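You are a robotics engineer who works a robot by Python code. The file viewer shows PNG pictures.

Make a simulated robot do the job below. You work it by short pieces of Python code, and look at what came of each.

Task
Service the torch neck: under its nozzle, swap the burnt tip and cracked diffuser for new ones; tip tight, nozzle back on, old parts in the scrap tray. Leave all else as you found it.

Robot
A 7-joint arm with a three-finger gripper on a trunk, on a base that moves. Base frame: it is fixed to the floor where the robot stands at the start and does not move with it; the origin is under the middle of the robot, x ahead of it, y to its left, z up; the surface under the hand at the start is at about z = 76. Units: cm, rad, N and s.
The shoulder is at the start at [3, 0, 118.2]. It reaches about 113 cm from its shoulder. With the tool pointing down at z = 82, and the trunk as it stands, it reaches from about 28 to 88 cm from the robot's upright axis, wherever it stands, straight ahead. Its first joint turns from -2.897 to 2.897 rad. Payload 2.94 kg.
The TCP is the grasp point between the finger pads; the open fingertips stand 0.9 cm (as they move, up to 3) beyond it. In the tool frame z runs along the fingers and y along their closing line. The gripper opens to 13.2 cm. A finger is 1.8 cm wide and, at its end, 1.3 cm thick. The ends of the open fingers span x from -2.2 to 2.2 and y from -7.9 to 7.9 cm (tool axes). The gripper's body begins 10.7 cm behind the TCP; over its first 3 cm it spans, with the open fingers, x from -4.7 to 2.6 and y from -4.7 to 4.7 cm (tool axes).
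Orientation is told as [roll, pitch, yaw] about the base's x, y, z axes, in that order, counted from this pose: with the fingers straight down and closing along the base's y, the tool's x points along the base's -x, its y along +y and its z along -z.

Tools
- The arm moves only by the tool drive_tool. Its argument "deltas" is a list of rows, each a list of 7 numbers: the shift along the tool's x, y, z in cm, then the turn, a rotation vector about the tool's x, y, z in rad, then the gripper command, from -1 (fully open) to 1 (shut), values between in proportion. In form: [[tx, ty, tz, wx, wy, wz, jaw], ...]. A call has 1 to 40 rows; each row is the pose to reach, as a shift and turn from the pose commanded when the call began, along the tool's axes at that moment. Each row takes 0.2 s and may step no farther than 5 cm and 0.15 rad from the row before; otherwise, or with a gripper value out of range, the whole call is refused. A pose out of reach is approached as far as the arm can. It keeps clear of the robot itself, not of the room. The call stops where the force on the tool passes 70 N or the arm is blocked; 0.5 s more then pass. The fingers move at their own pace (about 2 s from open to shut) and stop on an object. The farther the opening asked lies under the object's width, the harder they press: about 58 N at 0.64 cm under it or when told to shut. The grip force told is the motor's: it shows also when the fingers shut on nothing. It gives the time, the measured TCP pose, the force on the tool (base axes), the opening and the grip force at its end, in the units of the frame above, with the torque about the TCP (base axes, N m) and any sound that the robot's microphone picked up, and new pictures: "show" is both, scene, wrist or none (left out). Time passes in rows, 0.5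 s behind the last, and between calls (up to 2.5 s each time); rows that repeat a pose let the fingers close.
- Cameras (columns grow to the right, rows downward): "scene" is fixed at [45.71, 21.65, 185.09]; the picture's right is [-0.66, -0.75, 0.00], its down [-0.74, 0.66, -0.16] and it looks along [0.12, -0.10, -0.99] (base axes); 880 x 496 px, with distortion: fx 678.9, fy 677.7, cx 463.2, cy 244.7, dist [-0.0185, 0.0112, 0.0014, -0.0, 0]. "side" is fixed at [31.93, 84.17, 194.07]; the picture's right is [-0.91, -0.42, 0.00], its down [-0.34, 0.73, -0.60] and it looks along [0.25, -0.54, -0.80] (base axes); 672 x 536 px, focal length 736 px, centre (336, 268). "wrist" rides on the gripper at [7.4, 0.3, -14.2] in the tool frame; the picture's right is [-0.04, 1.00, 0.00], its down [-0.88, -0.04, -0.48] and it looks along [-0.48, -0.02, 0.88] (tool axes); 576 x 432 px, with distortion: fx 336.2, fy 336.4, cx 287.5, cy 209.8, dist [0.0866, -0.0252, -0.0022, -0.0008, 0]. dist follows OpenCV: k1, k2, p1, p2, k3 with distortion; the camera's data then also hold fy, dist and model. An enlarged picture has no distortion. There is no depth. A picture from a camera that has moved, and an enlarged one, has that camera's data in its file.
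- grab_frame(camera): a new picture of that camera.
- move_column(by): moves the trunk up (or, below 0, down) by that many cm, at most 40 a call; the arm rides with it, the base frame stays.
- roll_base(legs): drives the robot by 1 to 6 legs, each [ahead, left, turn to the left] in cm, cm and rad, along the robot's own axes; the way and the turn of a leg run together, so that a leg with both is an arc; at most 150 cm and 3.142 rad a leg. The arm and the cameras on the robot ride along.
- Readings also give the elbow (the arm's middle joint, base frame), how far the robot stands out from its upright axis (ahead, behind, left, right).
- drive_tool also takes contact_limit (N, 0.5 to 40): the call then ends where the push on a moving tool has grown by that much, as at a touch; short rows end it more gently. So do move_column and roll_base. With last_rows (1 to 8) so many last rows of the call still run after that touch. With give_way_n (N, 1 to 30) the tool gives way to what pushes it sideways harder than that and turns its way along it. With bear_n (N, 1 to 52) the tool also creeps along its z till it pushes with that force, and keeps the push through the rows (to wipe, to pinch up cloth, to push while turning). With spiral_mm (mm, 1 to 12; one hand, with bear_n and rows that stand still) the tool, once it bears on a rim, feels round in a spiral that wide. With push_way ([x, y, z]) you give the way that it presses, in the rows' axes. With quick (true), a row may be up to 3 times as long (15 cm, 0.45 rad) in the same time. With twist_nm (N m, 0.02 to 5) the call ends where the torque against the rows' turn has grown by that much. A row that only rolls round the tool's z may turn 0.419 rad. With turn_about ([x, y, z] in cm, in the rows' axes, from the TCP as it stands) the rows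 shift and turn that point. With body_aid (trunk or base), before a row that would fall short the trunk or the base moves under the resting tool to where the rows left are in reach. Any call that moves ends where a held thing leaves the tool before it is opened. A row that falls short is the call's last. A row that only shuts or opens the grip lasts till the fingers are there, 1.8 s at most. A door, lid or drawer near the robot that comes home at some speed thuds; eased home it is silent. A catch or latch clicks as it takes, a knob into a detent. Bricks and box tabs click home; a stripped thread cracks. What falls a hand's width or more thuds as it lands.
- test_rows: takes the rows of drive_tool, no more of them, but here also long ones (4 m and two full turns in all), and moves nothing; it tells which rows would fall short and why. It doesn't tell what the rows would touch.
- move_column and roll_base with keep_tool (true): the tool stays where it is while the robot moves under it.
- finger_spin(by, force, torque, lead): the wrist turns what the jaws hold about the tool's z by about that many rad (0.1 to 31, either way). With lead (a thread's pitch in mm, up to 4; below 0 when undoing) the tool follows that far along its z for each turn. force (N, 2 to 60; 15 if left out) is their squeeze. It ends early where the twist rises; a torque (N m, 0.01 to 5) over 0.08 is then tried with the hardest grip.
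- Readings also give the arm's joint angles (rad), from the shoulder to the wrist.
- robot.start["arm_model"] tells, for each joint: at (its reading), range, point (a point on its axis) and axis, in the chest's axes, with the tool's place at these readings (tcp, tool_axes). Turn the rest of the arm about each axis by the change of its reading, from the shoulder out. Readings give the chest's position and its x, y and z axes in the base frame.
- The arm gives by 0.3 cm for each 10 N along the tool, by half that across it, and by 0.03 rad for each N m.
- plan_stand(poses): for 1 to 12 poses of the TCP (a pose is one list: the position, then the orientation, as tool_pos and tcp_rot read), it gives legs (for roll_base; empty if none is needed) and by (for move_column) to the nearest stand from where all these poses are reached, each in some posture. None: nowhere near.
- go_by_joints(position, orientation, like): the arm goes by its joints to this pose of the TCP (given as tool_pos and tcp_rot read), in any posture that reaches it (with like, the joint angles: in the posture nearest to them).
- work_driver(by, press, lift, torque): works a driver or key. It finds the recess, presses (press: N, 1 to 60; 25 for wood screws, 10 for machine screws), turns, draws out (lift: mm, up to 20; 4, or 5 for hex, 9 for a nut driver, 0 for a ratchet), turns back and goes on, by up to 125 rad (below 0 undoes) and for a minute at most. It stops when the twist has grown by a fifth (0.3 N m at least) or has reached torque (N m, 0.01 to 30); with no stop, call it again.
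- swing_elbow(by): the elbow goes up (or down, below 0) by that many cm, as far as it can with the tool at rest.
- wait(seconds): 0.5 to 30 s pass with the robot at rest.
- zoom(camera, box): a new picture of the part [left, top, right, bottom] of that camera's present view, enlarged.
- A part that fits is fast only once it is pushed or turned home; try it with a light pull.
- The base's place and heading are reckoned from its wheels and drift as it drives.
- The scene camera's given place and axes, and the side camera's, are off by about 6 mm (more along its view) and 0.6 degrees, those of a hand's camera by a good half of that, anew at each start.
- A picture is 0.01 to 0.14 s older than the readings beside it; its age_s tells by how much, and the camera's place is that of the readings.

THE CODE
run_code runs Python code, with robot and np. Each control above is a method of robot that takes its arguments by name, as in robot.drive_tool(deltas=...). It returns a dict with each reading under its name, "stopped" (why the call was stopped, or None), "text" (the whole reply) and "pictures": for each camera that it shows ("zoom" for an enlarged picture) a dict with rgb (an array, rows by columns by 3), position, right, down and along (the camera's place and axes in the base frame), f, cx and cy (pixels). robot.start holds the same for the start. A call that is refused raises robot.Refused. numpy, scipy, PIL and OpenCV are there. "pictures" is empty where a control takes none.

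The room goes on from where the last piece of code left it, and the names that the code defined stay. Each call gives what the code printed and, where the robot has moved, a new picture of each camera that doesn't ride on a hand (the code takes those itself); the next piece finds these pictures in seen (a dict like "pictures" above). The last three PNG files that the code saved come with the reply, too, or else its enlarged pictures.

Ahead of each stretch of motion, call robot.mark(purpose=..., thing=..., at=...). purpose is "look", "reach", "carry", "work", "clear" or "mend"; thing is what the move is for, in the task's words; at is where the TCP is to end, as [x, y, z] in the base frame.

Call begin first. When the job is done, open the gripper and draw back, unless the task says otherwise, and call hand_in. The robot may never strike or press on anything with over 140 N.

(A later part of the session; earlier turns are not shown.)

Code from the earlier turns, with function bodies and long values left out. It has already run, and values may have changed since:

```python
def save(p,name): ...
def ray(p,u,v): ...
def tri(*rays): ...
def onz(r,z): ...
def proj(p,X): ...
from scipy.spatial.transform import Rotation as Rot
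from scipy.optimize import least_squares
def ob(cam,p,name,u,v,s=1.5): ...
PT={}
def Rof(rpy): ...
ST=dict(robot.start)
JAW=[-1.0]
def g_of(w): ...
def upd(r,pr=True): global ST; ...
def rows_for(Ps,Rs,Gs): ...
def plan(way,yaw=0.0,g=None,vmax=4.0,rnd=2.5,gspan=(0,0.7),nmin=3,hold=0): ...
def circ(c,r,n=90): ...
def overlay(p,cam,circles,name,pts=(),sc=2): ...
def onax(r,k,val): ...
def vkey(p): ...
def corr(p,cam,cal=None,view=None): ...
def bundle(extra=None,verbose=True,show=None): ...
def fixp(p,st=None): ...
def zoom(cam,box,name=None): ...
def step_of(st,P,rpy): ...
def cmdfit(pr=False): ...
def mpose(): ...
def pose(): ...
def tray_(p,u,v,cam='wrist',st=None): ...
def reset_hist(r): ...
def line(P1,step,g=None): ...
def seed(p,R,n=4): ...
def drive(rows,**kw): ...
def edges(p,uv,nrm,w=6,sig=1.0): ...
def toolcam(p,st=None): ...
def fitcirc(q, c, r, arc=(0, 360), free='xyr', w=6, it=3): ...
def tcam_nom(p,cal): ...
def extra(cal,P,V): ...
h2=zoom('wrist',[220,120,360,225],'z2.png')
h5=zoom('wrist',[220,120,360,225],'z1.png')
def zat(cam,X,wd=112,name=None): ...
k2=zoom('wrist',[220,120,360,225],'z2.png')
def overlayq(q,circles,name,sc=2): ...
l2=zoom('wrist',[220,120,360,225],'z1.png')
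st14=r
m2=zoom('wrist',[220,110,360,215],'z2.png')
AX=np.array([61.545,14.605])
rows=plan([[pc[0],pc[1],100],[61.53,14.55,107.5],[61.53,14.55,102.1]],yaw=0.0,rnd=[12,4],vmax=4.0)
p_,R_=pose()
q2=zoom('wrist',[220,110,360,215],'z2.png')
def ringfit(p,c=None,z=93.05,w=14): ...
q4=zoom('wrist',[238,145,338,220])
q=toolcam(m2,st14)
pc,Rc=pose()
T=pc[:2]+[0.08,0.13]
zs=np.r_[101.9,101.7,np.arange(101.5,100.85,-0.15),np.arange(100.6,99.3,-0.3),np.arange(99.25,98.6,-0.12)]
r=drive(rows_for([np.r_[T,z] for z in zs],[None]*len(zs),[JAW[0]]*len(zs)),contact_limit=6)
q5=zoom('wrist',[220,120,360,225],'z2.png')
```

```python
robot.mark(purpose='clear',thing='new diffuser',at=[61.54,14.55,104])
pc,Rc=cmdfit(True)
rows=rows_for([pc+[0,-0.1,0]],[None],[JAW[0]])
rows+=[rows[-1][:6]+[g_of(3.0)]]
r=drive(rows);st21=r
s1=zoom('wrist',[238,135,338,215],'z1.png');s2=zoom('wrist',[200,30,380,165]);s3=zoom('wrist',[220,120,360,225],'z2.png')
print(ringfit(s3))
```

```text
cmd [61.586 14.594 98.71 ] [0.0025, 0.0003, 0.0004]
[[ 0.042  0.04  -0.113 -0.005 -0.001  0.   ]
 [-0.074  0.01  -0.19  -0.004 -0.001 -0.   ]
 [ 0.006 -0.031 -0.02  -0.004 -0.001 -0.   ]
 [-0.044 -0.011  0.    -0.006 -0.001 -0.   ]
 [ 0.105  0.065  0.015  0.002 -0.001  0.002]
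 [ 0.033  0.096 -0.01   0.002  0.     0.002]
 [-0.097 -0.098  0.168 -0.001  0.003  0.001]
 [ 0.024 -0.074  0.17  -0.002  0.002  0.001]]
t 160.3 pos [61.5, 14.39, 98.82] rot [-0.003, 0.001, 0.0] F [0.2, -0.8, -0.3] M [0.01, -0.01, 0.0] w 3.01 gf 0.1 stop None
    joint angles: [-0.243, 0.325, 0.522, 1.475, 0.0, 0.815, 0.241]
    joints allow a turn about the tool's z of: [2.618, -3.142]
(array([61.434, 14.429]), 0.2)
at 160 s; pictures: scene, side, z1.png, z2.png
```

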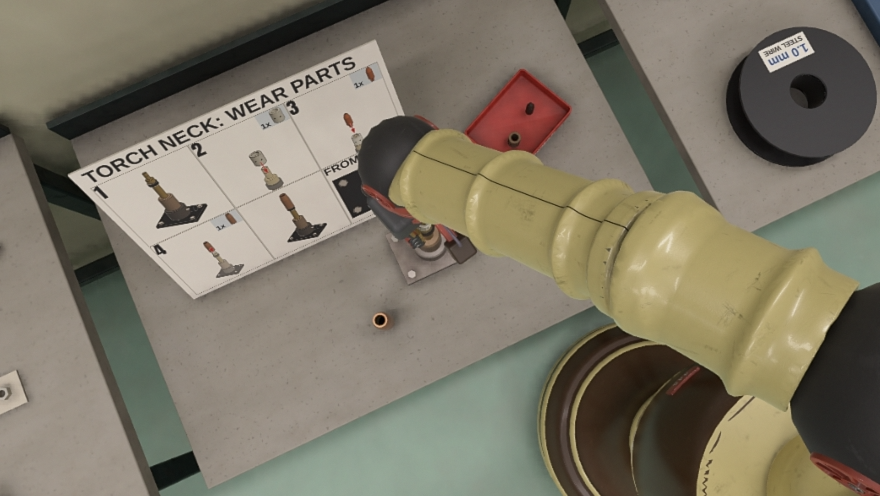

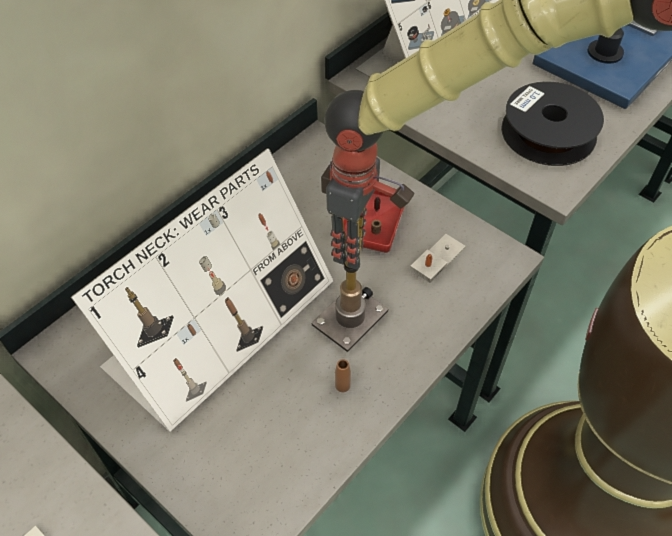

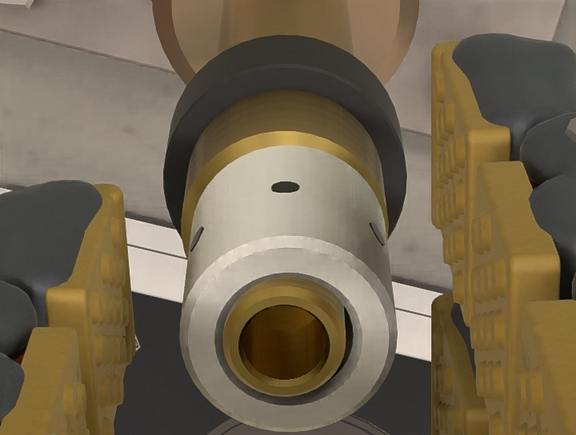

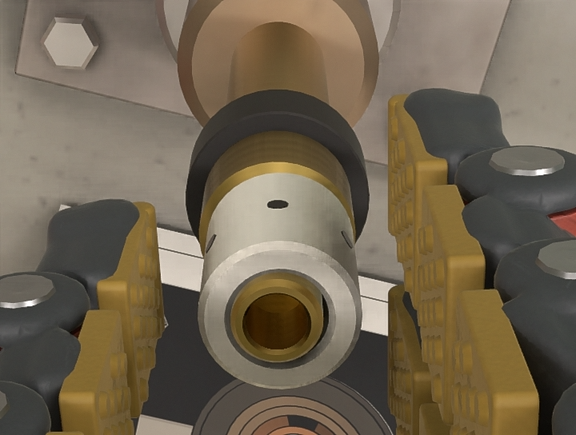

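```python
pc,Rc=pose();seed([61.555,14.55,98.75],Rof([0,0.001,0]),3)
TP=PT['tip'].copy()
robot.mark(purpose='reach',thing='new tip',at=[TP[0],TP[1]-0.06,81.1])
pc,Rc=pose()
rows=plan([[pc[0],pc[1],106],[TP[0],TP[1]-.06,100],[TP[0],TP[1]-.06,83.0]],yaw=0.0,g=g_of(2.8),gspan=(.3,.6),rnd=[3,8],vmax=4.0)
p_,R_=pose();print(np.array([p_+R_@np.array(x[:3]) for x in rows])[:9])
r=drive(rows);st22=r
t1=zoom('wrist',[160,80,380,245],'z1.png');t2=zoom('wrist',[238,135,338,215],'z2.png');t3=zoom('side',[315,215,389,274],'z3.png');t4=zoom('scene',[360,190,507,273])
```

```text
[[ 61.555  14.55   99.204]
 [ 61.555  14.55  100.486]
 [ 61.555  14.55  102.479]
 [ 61.089  13.682 104.665]
 [ 59.661  11.026 104.683]
 [ 58.107   8.134 103.753]
 [ 56.455   5.062 102.676]
 [ 54.795   1.973 101.319]
 [ 53.427  -0.573  98.94 ]]
t 164.2 pos [52.53, -2.47, 82.8] rot [0.003, -0.002, 0.001] F [0.5, -0.5, -0.7] M [-0.06, 0.0, -0.02] w 3.01 gf 0.1 stop None
    joint angles: [0.054, 0.326, 0.752, 1.656, 0.007, 0.401, -0.063]
    joints allow a turn about the tool's z of: [2.967, -2.793]
at 164 s; pictures: scene, side, z1.png, z2.png, z3.png
```

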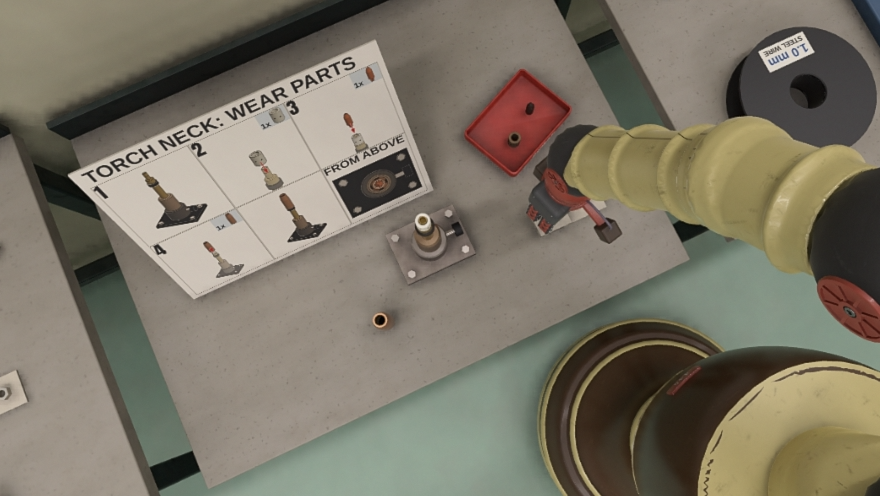

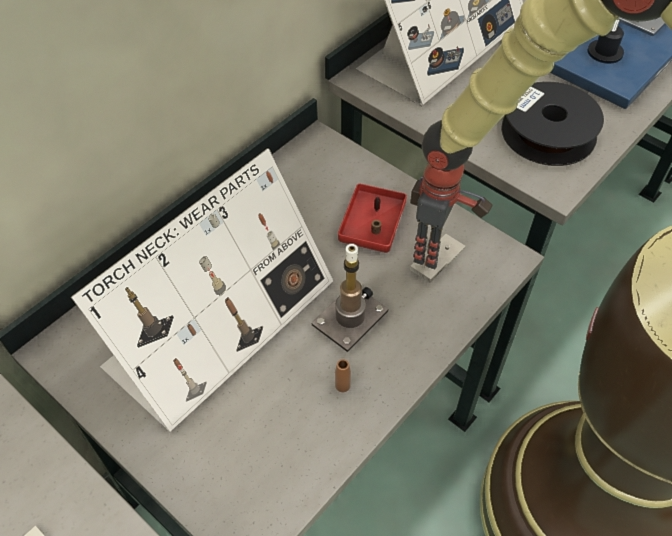

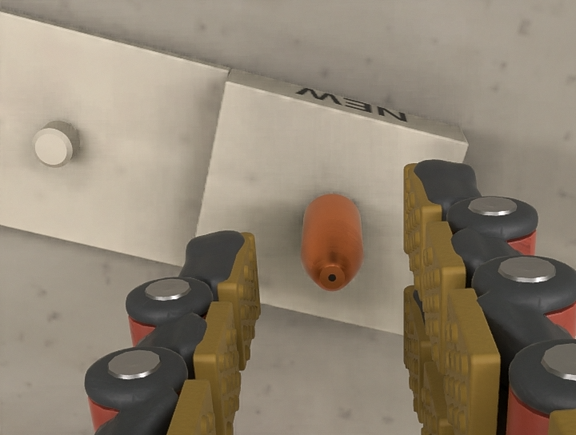

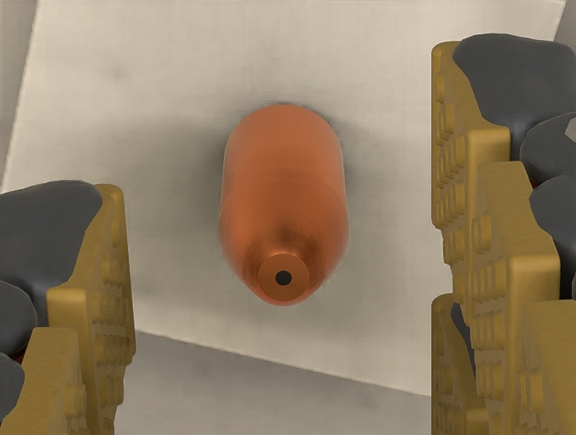

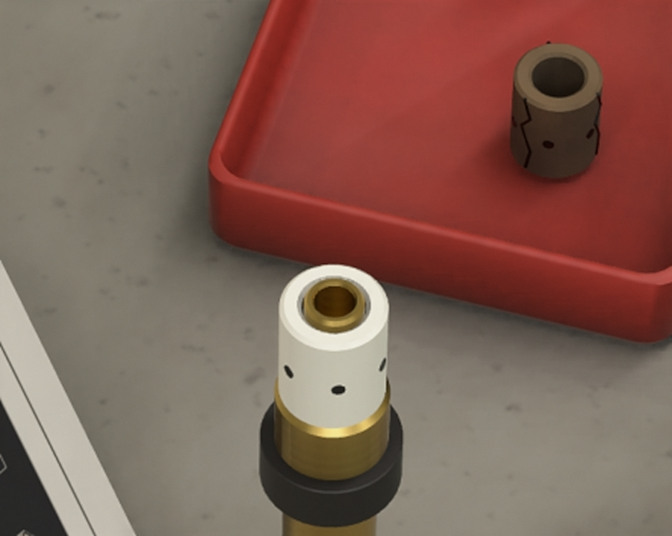

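```python
def truepos(obs,st=None,circs=()):
    st=st or ST
    def res(x):
        out=[]
        for p,X,u,v,s in obs:
            out+=list((proj(corr(p,'wrist',view={vkey(p):x}),X)[0]-[u,v])/s)
        return np.r_[out,x/[.08,.08,.1,.0015,.0015,.0015]]
    s=least_squares(res,np.zeros(6),x_scale=[.1]*3+[.002]*3)
    print('true tcp',np.array(st['tool_pos'])+s.x[:3],'drot',np.round(s.x[3:],4).tolist(),'res',np.round(s.fun[:-6],1))
    return np.array(st['tool_pos'])+s.x[:3]
tp=truepos([(t2,PT['tip'],283.5,278,1.5),(t1,PT['b6'],227,81,1.2),(t1,PT['b4'],468,143,1.2)])
print(onax(tray_(t2,283.5,278),2,tp[2]-PT['tip'][2]))
cmdfit(True)
```

```text
true tcp [52.535 -2.567 82.828] drot [-0.0001, -0.0001, 0.0] res [-0.1 -0.4 -0.8  0.2  0.6  0.6]
[0.185 0.043 1.865]
cmd [52.429 -2.528 82.904] [0.0027, -0.0022, 0.001]
[[-0.028 -0.018  0.028 -0.003  0.002 -0.001]
 [-0.028 -0.018  0.028 -0.003  0.002 -0.001]
 [-0.028 -0.018  0.028 -0.003  0.002 -0.001]
 [ 0.101  0.058 -0.104  0.     0.     0.   ]]
at 164 s; pictures: none, as the robot has not moved
```

```python
pc,Rc=pose()
rows=plan([pc+[-0.16,-0.02,-1.8]],yaw=[0.001,-0.0005,0.001],vmax=1.0,g=g_of(2.2),gspan=(0,1))
rows+=[rows[-1][:6]+[g_of(0.55)]]
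r=drive(rows);st23=r
u1=zoom('wrist',[160,80,380,245],'z1.png');u2=zoom('wrist',[238,145,338,220],'z2.png')
```

```text
t 166.9 pos [52.24, -2.54, 81.0] rot [-0.002, 0.001, 0.003] F [0.7, -0.2, 0.3] M [0.0, 0.0, 0.0] w 1.1 gf 35.2 stop None
    joint angles: [0.054, 0.358, 0.766, 1.641, 0.0, 0.375, -0.058]
    joints allow a turn about the tool's z of: [2.967, -2.793]
at 167 s; pictures: scene, side, z1.png, z2.png
```

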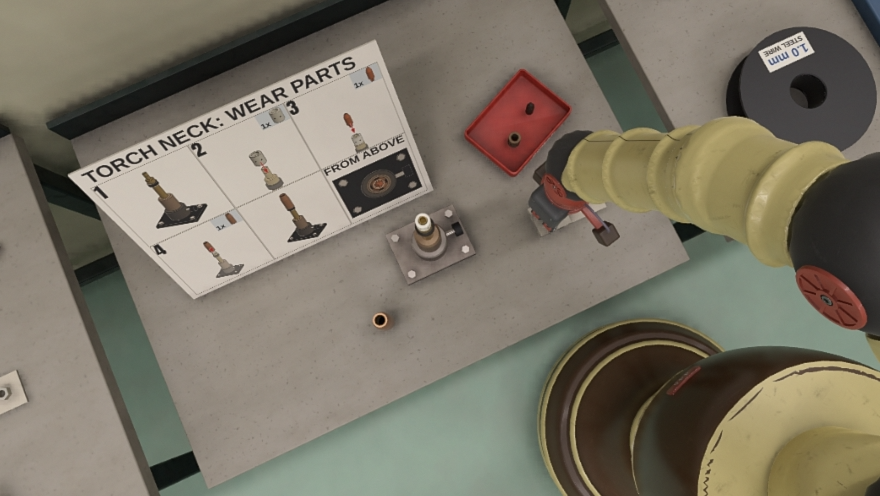

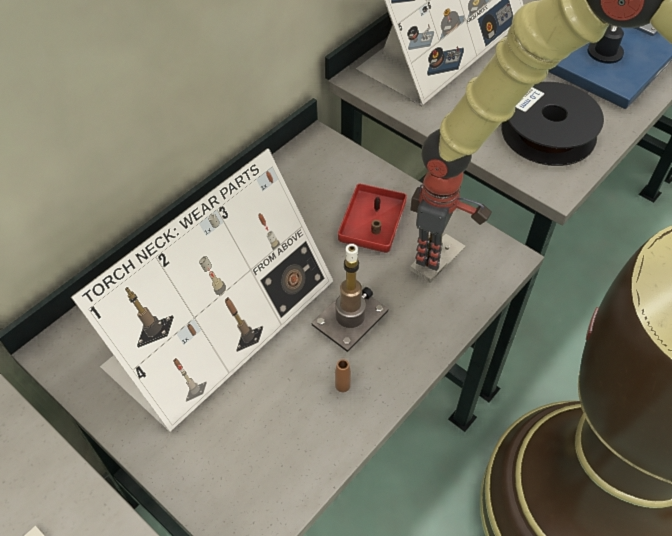

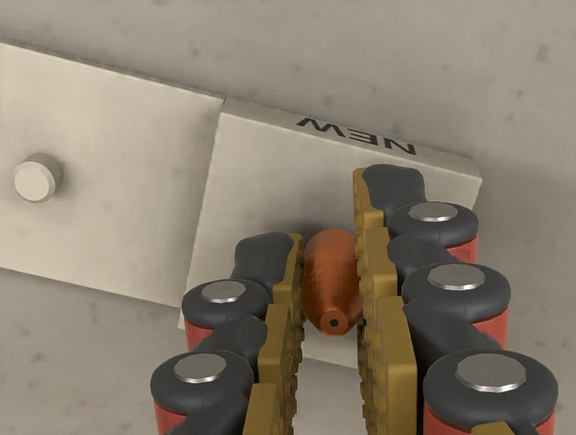

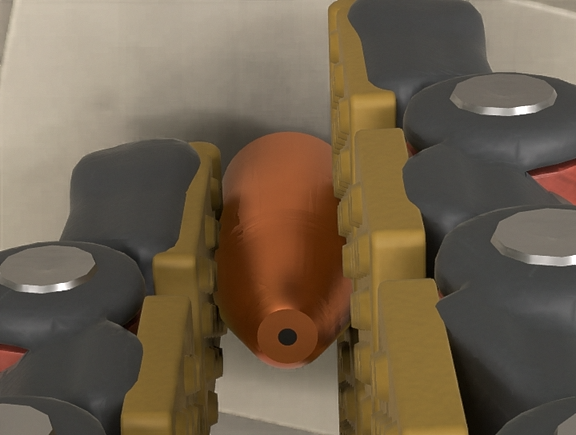

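```python
tp=truepos([(u2,PT['tip'],287,337,4),(u1,PT['b6'],220,112,1.2),(u1,PT['b4'],482,178,1.2),(u1,PT['b5'],177,328,2)])
ZT=tp[2]-PT['tip'][2];print('top in tool',onax(tray_(u2,287,337),2,ZT))
robot.mark(purpose='carry',thing='new tip',at=[61.55,14.52,101.8])
pc,Rc=cmdfit(True)
rows=plan([[pc[0],pc[1],101],[61.55,14.52,108.0],[61.55,14.52,102.8]],yaw=[0,0,0],rnd=[11,4.5],vmax=3.6)
p_,R_=pose();print(np.array([p_+R_@np.array(x[:3]) for x in rows])[[0,1,2,-6,-5,-4,-3,-2,-1]])
r=drive(rows);st24=r
v1=zoom('wrist',[200,30,380,165],'z1.png');v2=zoom('wrist',[220,110,360,215],'z2.png');v3=zoom('side',[322,218,382,266],'z3.png');v4=zoom('wrist',[238,145,338,220])
```

```text
true tcp [52.324 -2.605 81.102] drot [-0.0001, 0.0003, 0.0] res [ 0.3  2.2 -0.2 -0.4 -0.5 -0.4  0.4 -0.7]
top in tool [0.056 0.078 0.139]
cmd [52.262 -2.545 81.082] [0.0011, -0.0003, 0.0012]
[[-0.021 -0.019  0.05  -0.003  0.002 -0.001]
 [-0.021 -0.019  0.05  -0.003  0.002 -0.001]
 [-0.021 -0.019  0.05  -0.003  0.002 -0.001]
 [ 0.107  0.056 -0.082  0.     0.    -0.   ]
 [-0.022  0.005 -0.082 -0.003  0.001  0.002]]
[[ 52.262  -2.545  81.453]
 [ 52.262  -2.545  82.508]
 [ 52.262  -2.545  84.162]
 [ 59.561  10.865 106.499]
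 [ 60.768  13.083 107.037]
 [ 61.529  14.482 105.877]
 [ 61.55   14.52  104.226]
 [ 61.55   14.52  103.171]
 [ 61.55   14.52  102.8  ]]
t 170.8 pos [61.53, 14.62, 102.86] rot [-0.004, 0.002, 0.003] F [0.3, 0.0, -0.1] M [0.02, 0.02, -0.03] w 1.1 gf 35.0 stop None
    joint angles: [-0.243, 0.288, 0.489, 1.473, 0.0, 0.89, 0.239]
    joints allow a turn about the tool's z of: [2.618, -3.142]
at 171 s; pictures: scene, side, z1.png, z2.png, z3.png
```

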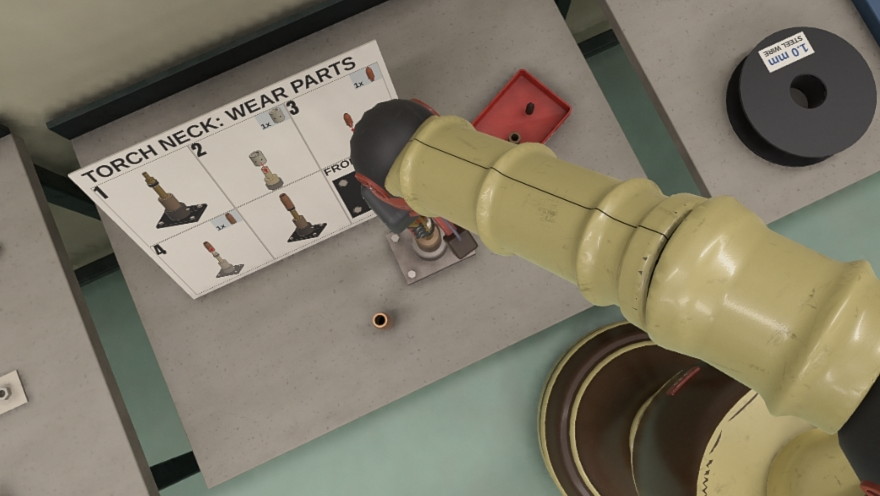

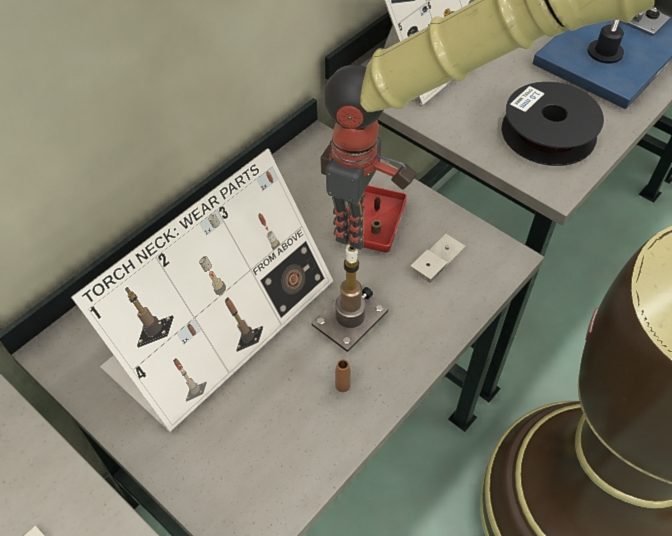

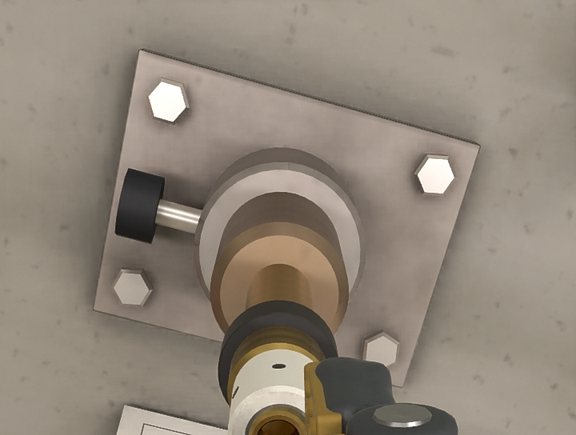

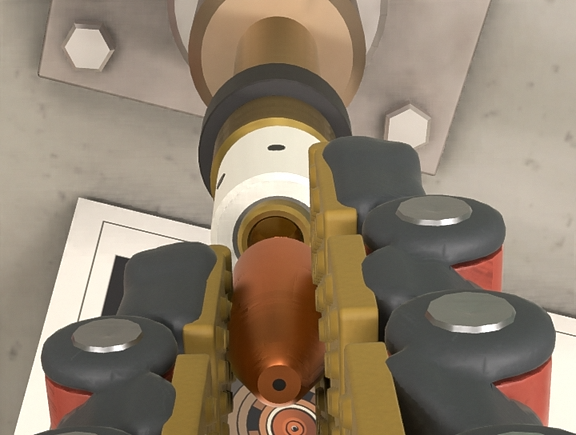

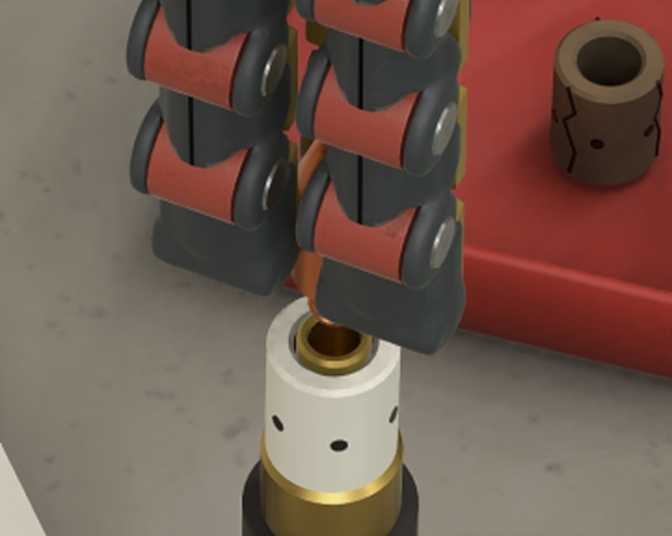

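```python
tp=truepos([(v1,PT['bolt1'],167.5,102,.8),(v1,PT['bolt2'],435.5,175.5,.8),(v1,PT['bolt4'],131,287.5,.8),(v2,PT['bolt3'],407.5,128,1)])
q=toolcam(v4)
print('tip top',onax(tray_(v2,279,384),2,ZT))
sh,e=fitcirc(q,[0.05,0.08,ZT+3.22],0.65,arc=(-80,50),free='xy',w=8);print('shoulder',sh,e)
Pm,Rm=mpose()
print('hole in tool',Rm.T@(np.r_[AX,97.92]-tp))
print('hole fit',fitcirc(q,Rm.T@(np.r_[AX,97.92]-tp),0.42,arc=(-70,70),free='xy',w=8))
print(ringfit(v2))
cs=[(sh[:3],.65),(Rm.T@(np.r_[AX,97.92]-tp),.42)]
overlayq(q,cs,'z1.png')
overlay(v3,'side',[(np.r_[AX,97.92],.42),(tp+Rm@sh[:3],.65),(tp+Rm@(sh[:3]+[0,0,.9]),.36)],'z2.png')
cmdfit(True)
```

```text
true tcp [ 61.514  14.641 102.881] drot [0.0002, 0.0, 0.0004] res [-0.2 -0.7 -0.6 -0.3  0.6  0.6  0.4  0.5]
tip top [0.056 0.077 0.139]
shoulder [-0.002  0.082  3.359  0.65 ] 0.2766866581217631
hole in tool [-0.041 -0.016  4.961]
hole fit (array([-0.054,  0.023,  4.961,  0.42 ]), 0.05755358782611942)
(array([61.473, 14.615]), 0.24)
cmd [ 61.545  14.544 102.809] [-0.0007, 0.0002, 0.0005]
[[-0.016 -0.04   0.041 -0.002  0.002 -0.002]
 [-0.016 -0.04   0.041 -0.002  0.002 -0.002]
 [-0.016 -0.04   0.041 -0.002  0.002 -0.002]
 [ 0.107  0.05  -0.104  0.001 -0.    -0.001]
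 [-0.023  0.001 -0.104 -0.002  0.001  0.001]
 [-0.015  0.076  0.051 -0.003  0.002  0.002]]
at 171 s; pictures: z1.png, z2.png
```

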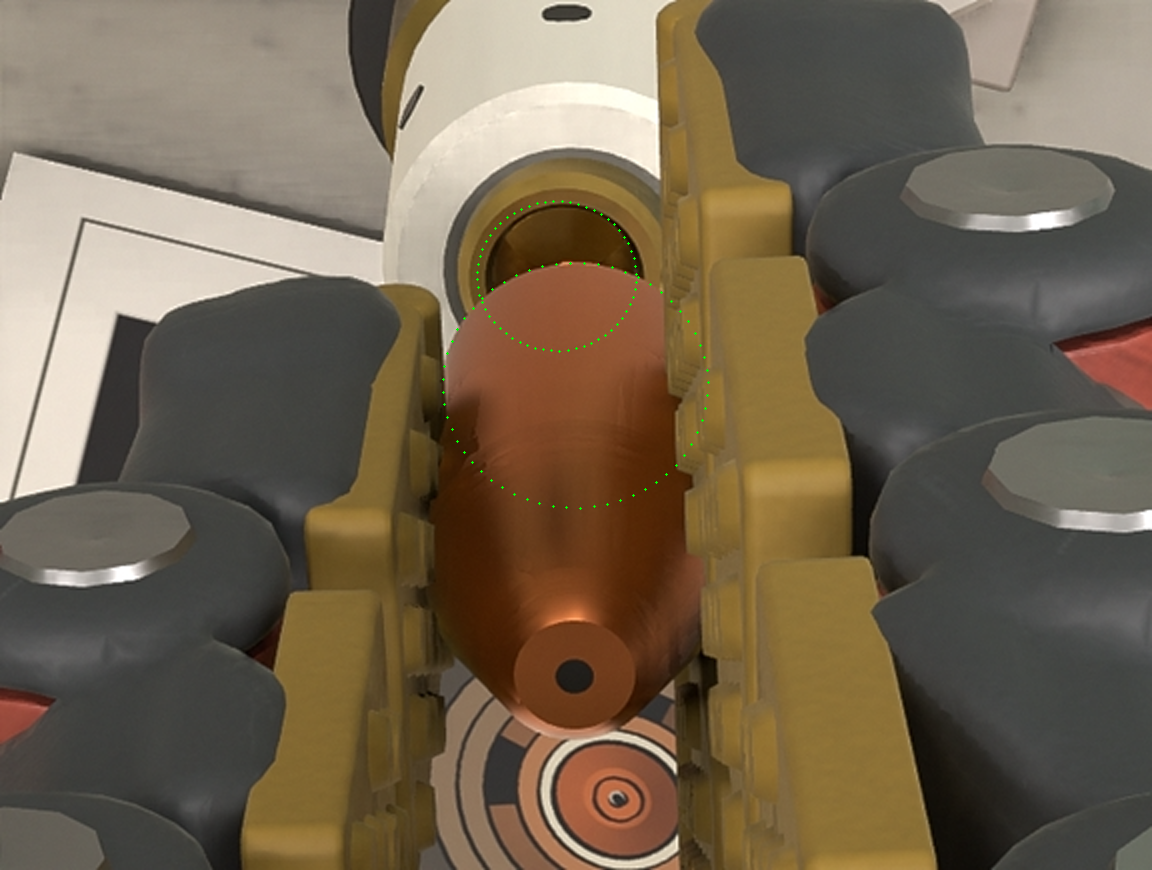

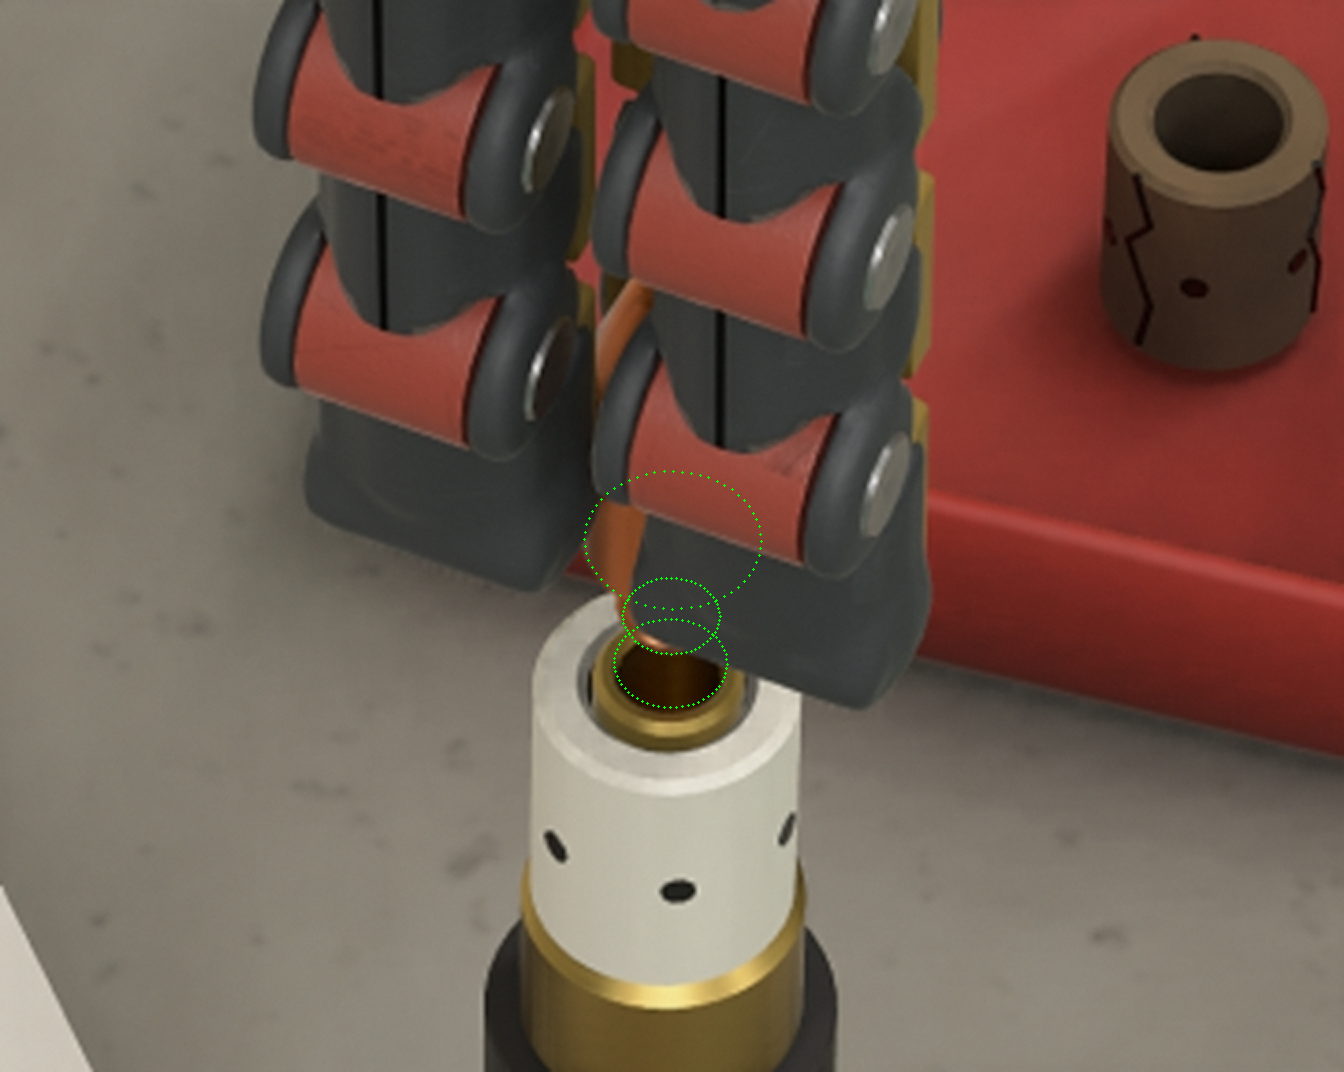

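```python
pc,Rc=pose()
T=pc[:2]+[0.03,-0.06]
zs=np.r_[102.6,102.4,np.arange(102.25,101.35,-0.1)]
Rn=Rot.from_rotvec([0.002,-0.001,0]).as_matrix()@Rc
r=drive(rows_for([np.r_[T,z] for z in zs],[Rn]*len(zs),[JAW[0]]*len(zs)),contact_limit=5);st25=r
x1=zoom('wrist',[200,30,380,165],'z1.png');x2=zoom('wrist',[238,130,338,215],'z2.png');x3=zoom('side',[322,218,382,266],'z3.png')
print(ringfit(x2))
```

```text
t 173.6 pos [61.58, 14.53, 101.82] rot [-0.004, 0.002, 0.003] F [-0.5, 0.4, -0.2] M [0.04, -0.02, 0.0] w 1.1 gf 35.0 stop stopped in row 11: the force on the tool changed by as much as was asked; the commanded pose now lies on the row's line, as far along as the tool got
    joint angles: [-0.241, 0.298, 0.496, 1.471, 0.002, 0.876, 0.237]
    joints allow a turn about the tool's z of: [2.618, -3.142]
    stopped in row 11: the force on the tool changed by as much as was asked; the commanded pose now lies on the row's line, as far along as the tool got
(array([61.432, 14.605]), 0.51)
at 174 s; pictures: scene, side, z1.png, z2.png, z3.png
```

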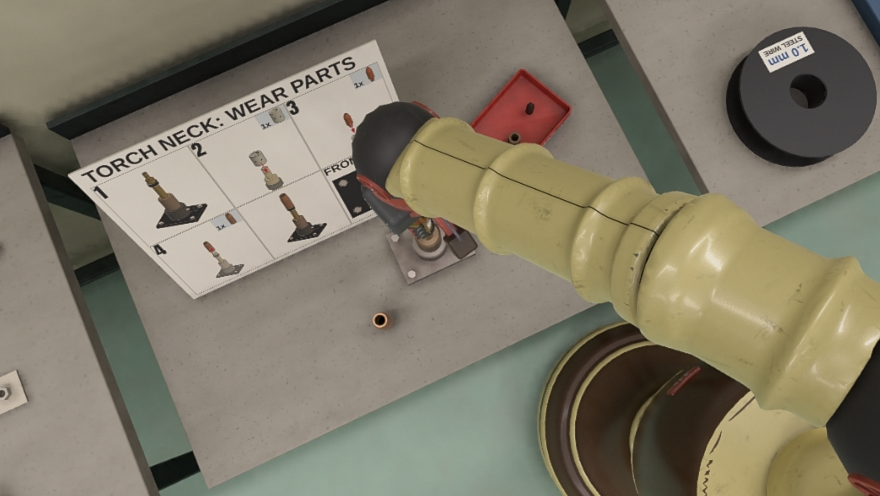

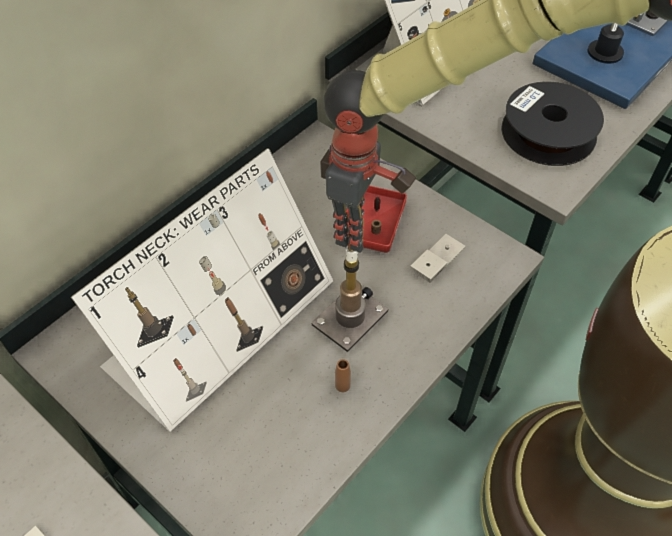

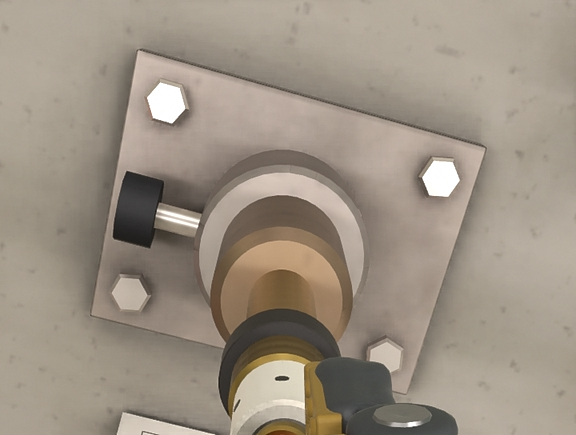

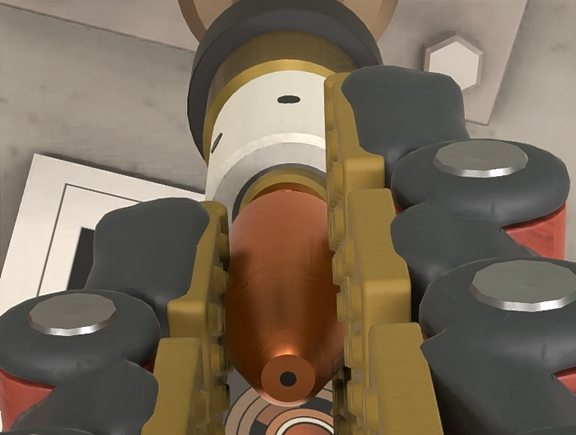

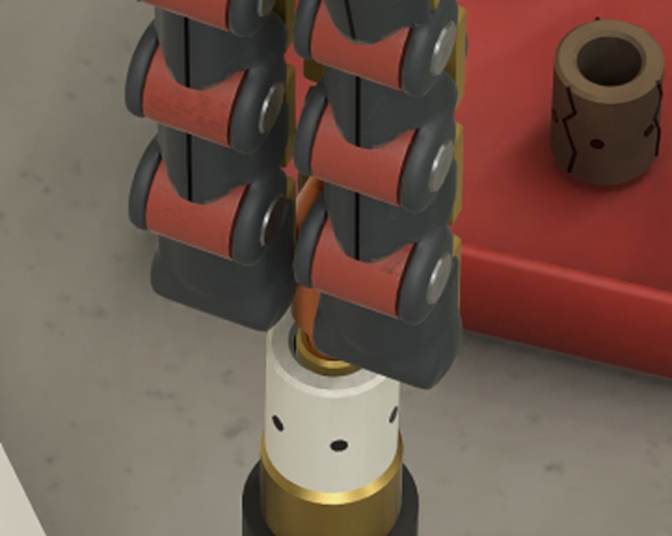

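```python
tp=truepos([(x1,PT['bolt1'],166,103,.8),(x1,PT['bolt2'],440.5,178,.8),(x1,PT['bolt4'],129.5,293.5,.8),(x2,PT['bolt3'],453,62,1.5)])
Z_START=tp[2]
robot.mark(purpose='work',thing='new tip',at=[61.55,14.6,101.2])
n=12;t=np.arange(1,n+1)/n;u=3*t**2-2*t**3
rows=[[0.0,0.05*x,0.0,0,0,2.5*x,JAW[0]] for x in u]
r=drive(rows,bear_n=5,twist_nm=0.2);st26=r
y2=zoom('wrist',[238,130,338,215],'z2.png');y3=zoom('side',[322,218,382,266],'z3.png');y1=zoom('wrist',[200,30,380,165],'z1.png')
```

```text
true tcp [ 61.608  14.542 101.931] drot [0.0003, -0.0005, -0.0004] res [-0.1 -0.7 -0.6 -0.7  0.1 -0.3  0.7  2.5]
t 176.4 pos [61.57, 14.63, 101.84] rot [-0.002, 0.002, -2.499] F [-3.8, 4.0, 4.3] M [0.03, -0.03, 0.02] w 1.1 gf 34.2 stop None
    joint angles: [-0.241, 0.298, 0.497, 1.471, 0.003, 0.873, 2.738]
    joints allow a turn about the tool's z of: [0.175, -5.76]
at 176 s; pictures: scene, side, z2.png, z3.png, z1.png
```

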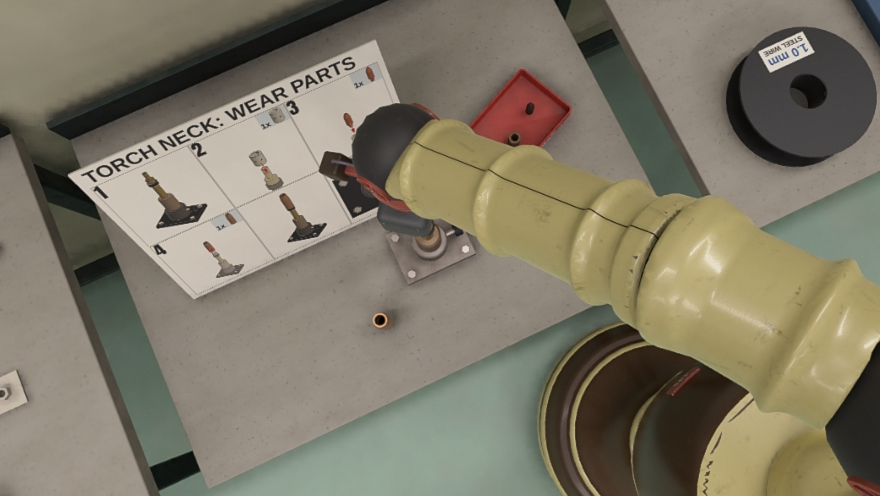

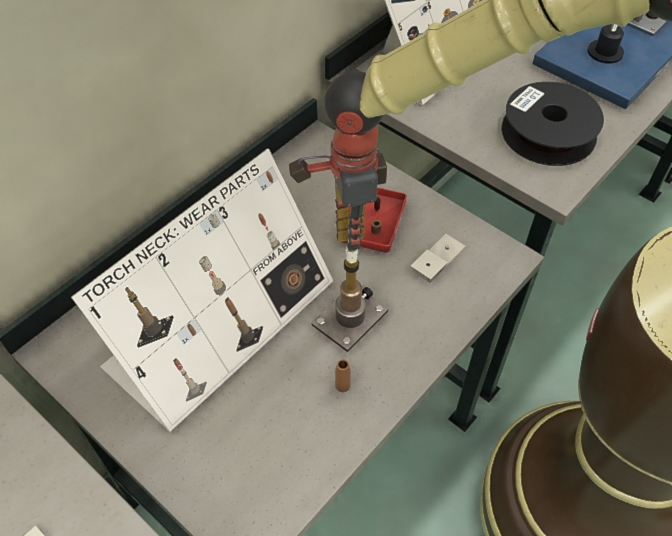

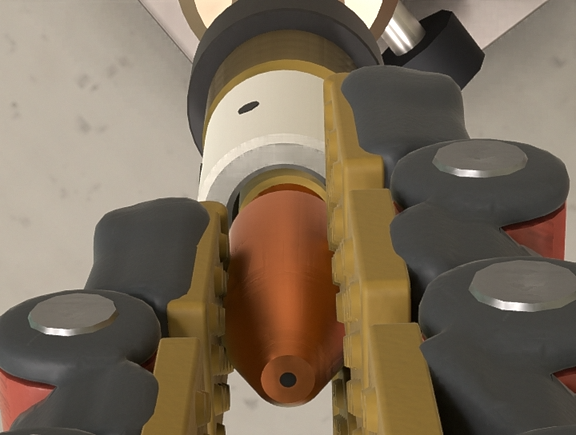

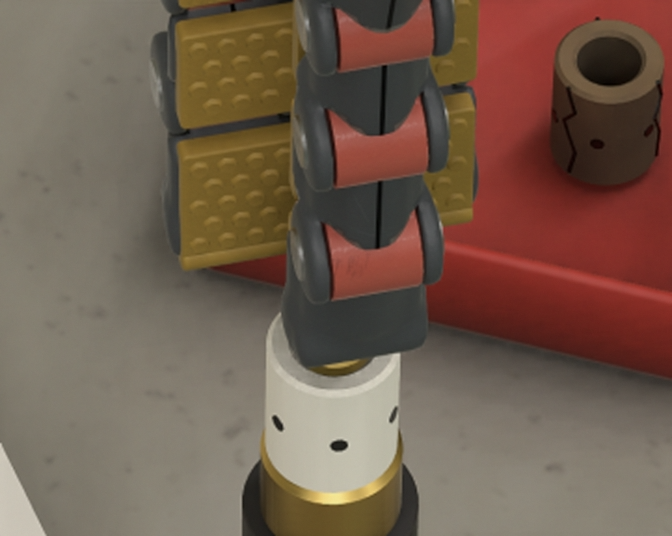

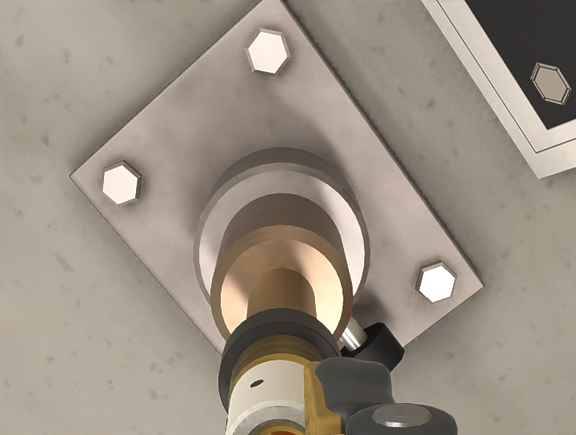

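```python
tp=truepos([(y1,PT['bolt2'],121.5,184,.8),(y1,PT['bolt3'],267,52,.8),(y1,PT['bolt4'],437,283,.8)])
robot.mark(purpose='work',thing='new tip',at=[61.55,14.6,101.25])
r=upd(robot.finger_spin(by=31,force=18,torque=0.5,lead=1.25));st27=r
y2=zoom('wrist',[238,130,338,215],'z2.png');y3=zoom('side',[322,218,382,266],'z3.png');y1=zoom('wrist',[200,30,380,165],'z1.png')
```

```text
true tcp [ 61.508  14.643 101.909] drot [0.0002, 0.0006, 0.0004] res [-0.8  0.5  0.2 -0.1  0.4 -0.1]
t 236.3 pos [61.49, 14.52, 101.11] rot [-0.001, -0.009, -2.35] F [-0.1, 0.2, -0.2] M [0.04, 0.02, 0.0] w 1.68 gf 0.1 stop None
    mean force: [-0.54, 0.77, -0.4]
    joint angles: [-0.244, 0.297, 0.515, 1.461, -0.003, 0.871, 2.594]
    fingers rolled: 24.958
    strokes: 9
at 236 s; pictures: scene, side, z2.png, z3.png, z1.png
```

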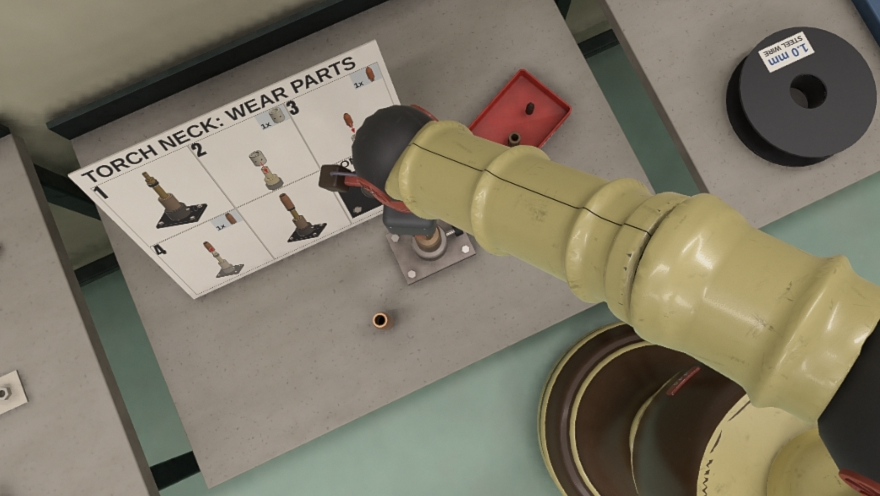

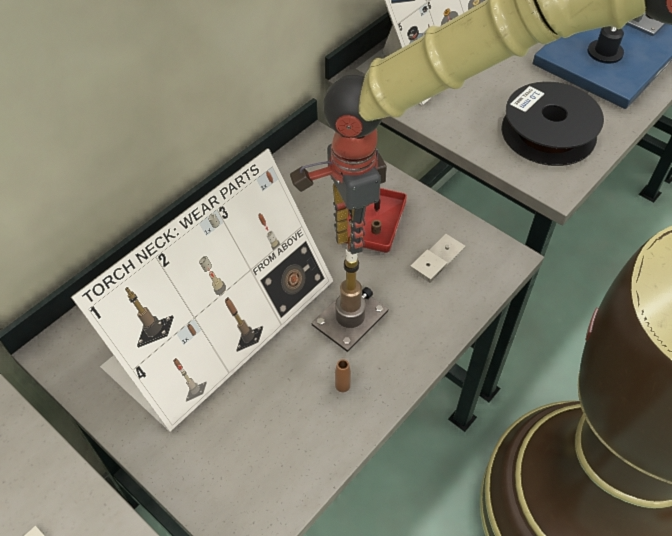

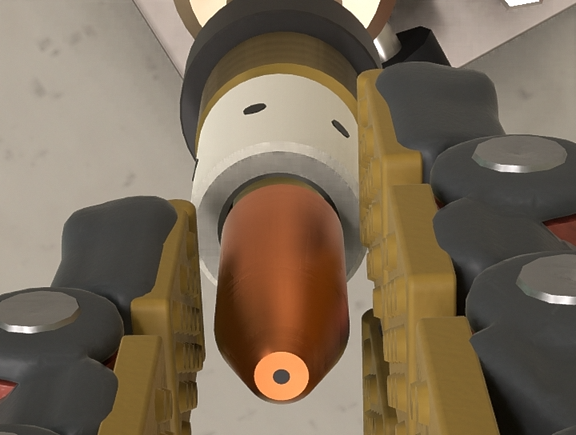

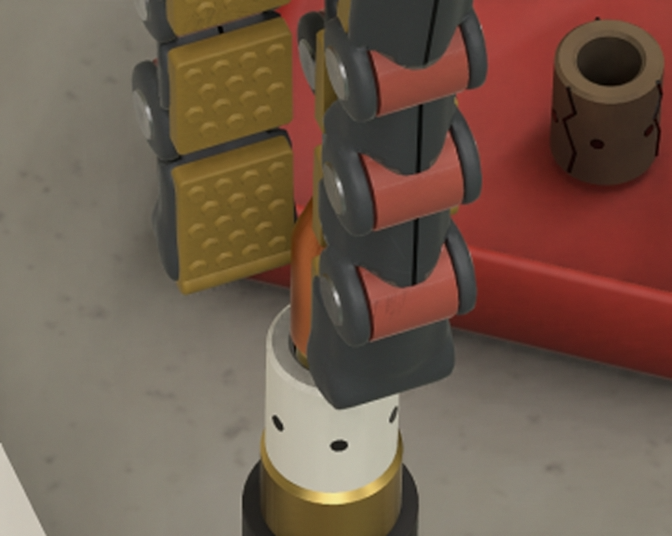

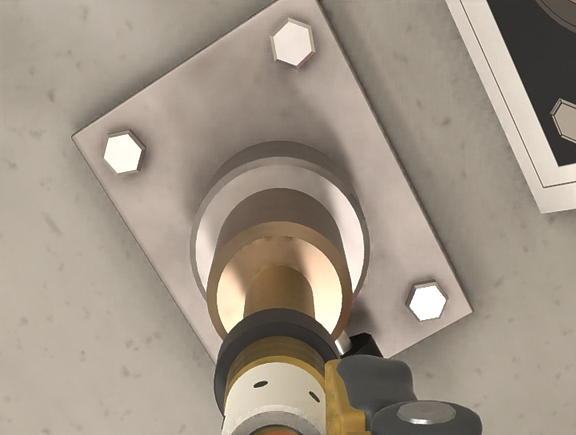

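```python
tp=truepos([(y1,PT['bolt2'],124,153,.8),(y1,PT['bolt3'],292.5,43,.8),(y1,PT['bolt4'],427,302,.8)])
o,d=ray(corr(y2,'wrist'),281,376.5);o=o+tp-np.array(ST['tool_pos'])
print('tip top',tri((o,d),(np.r_[AX,0],np.array([0,0,1.]))))
r=upd(robot.finger_spin(by=12,force=18,torque=0.5,lead=1.25));st28=r
y2=zoom('wrist',[238,130,338,215],'z2.png');y3=zoom('side',[322,218,382,266],'z3.png');y1=zoom('wrist',[200,30,380,165],'z1.png')
```

```text
true tcp [ 61.454  14.553 101.235] drot [0.0003, 0.0003, 0.0008] res [-0.9  0.3 -0.5 -0.3  1.3  0.2]
tip top (array([ 61.543,  14.607, 101.211]), [0.003069493692887284, 0.0030694936928762203])
t 265.7 pos [61.68, 14.49, 100.93] rot [-0.009, 0.008, -0.425] F [0.1, 0.6, 0.3] M [0.01, 0.01, 0.02] w 1.75 gf 0.0 stop it turns too hard, or the strokes slip, at about 0.31 N m
    mean force: [-0.53, -0.37, -0.22]
    joint angles: [-0.243, 0.305, 0.513, 1.459, 0.0, 0.873, 0.667]
    fingers rolled: 4.084
    strokes: 5
    stopped: it turns too hard, or the strokes slip, at about 0.31 N m
at 266 s; pictures: scene, side, z2.png, z3.png, z1.png
```

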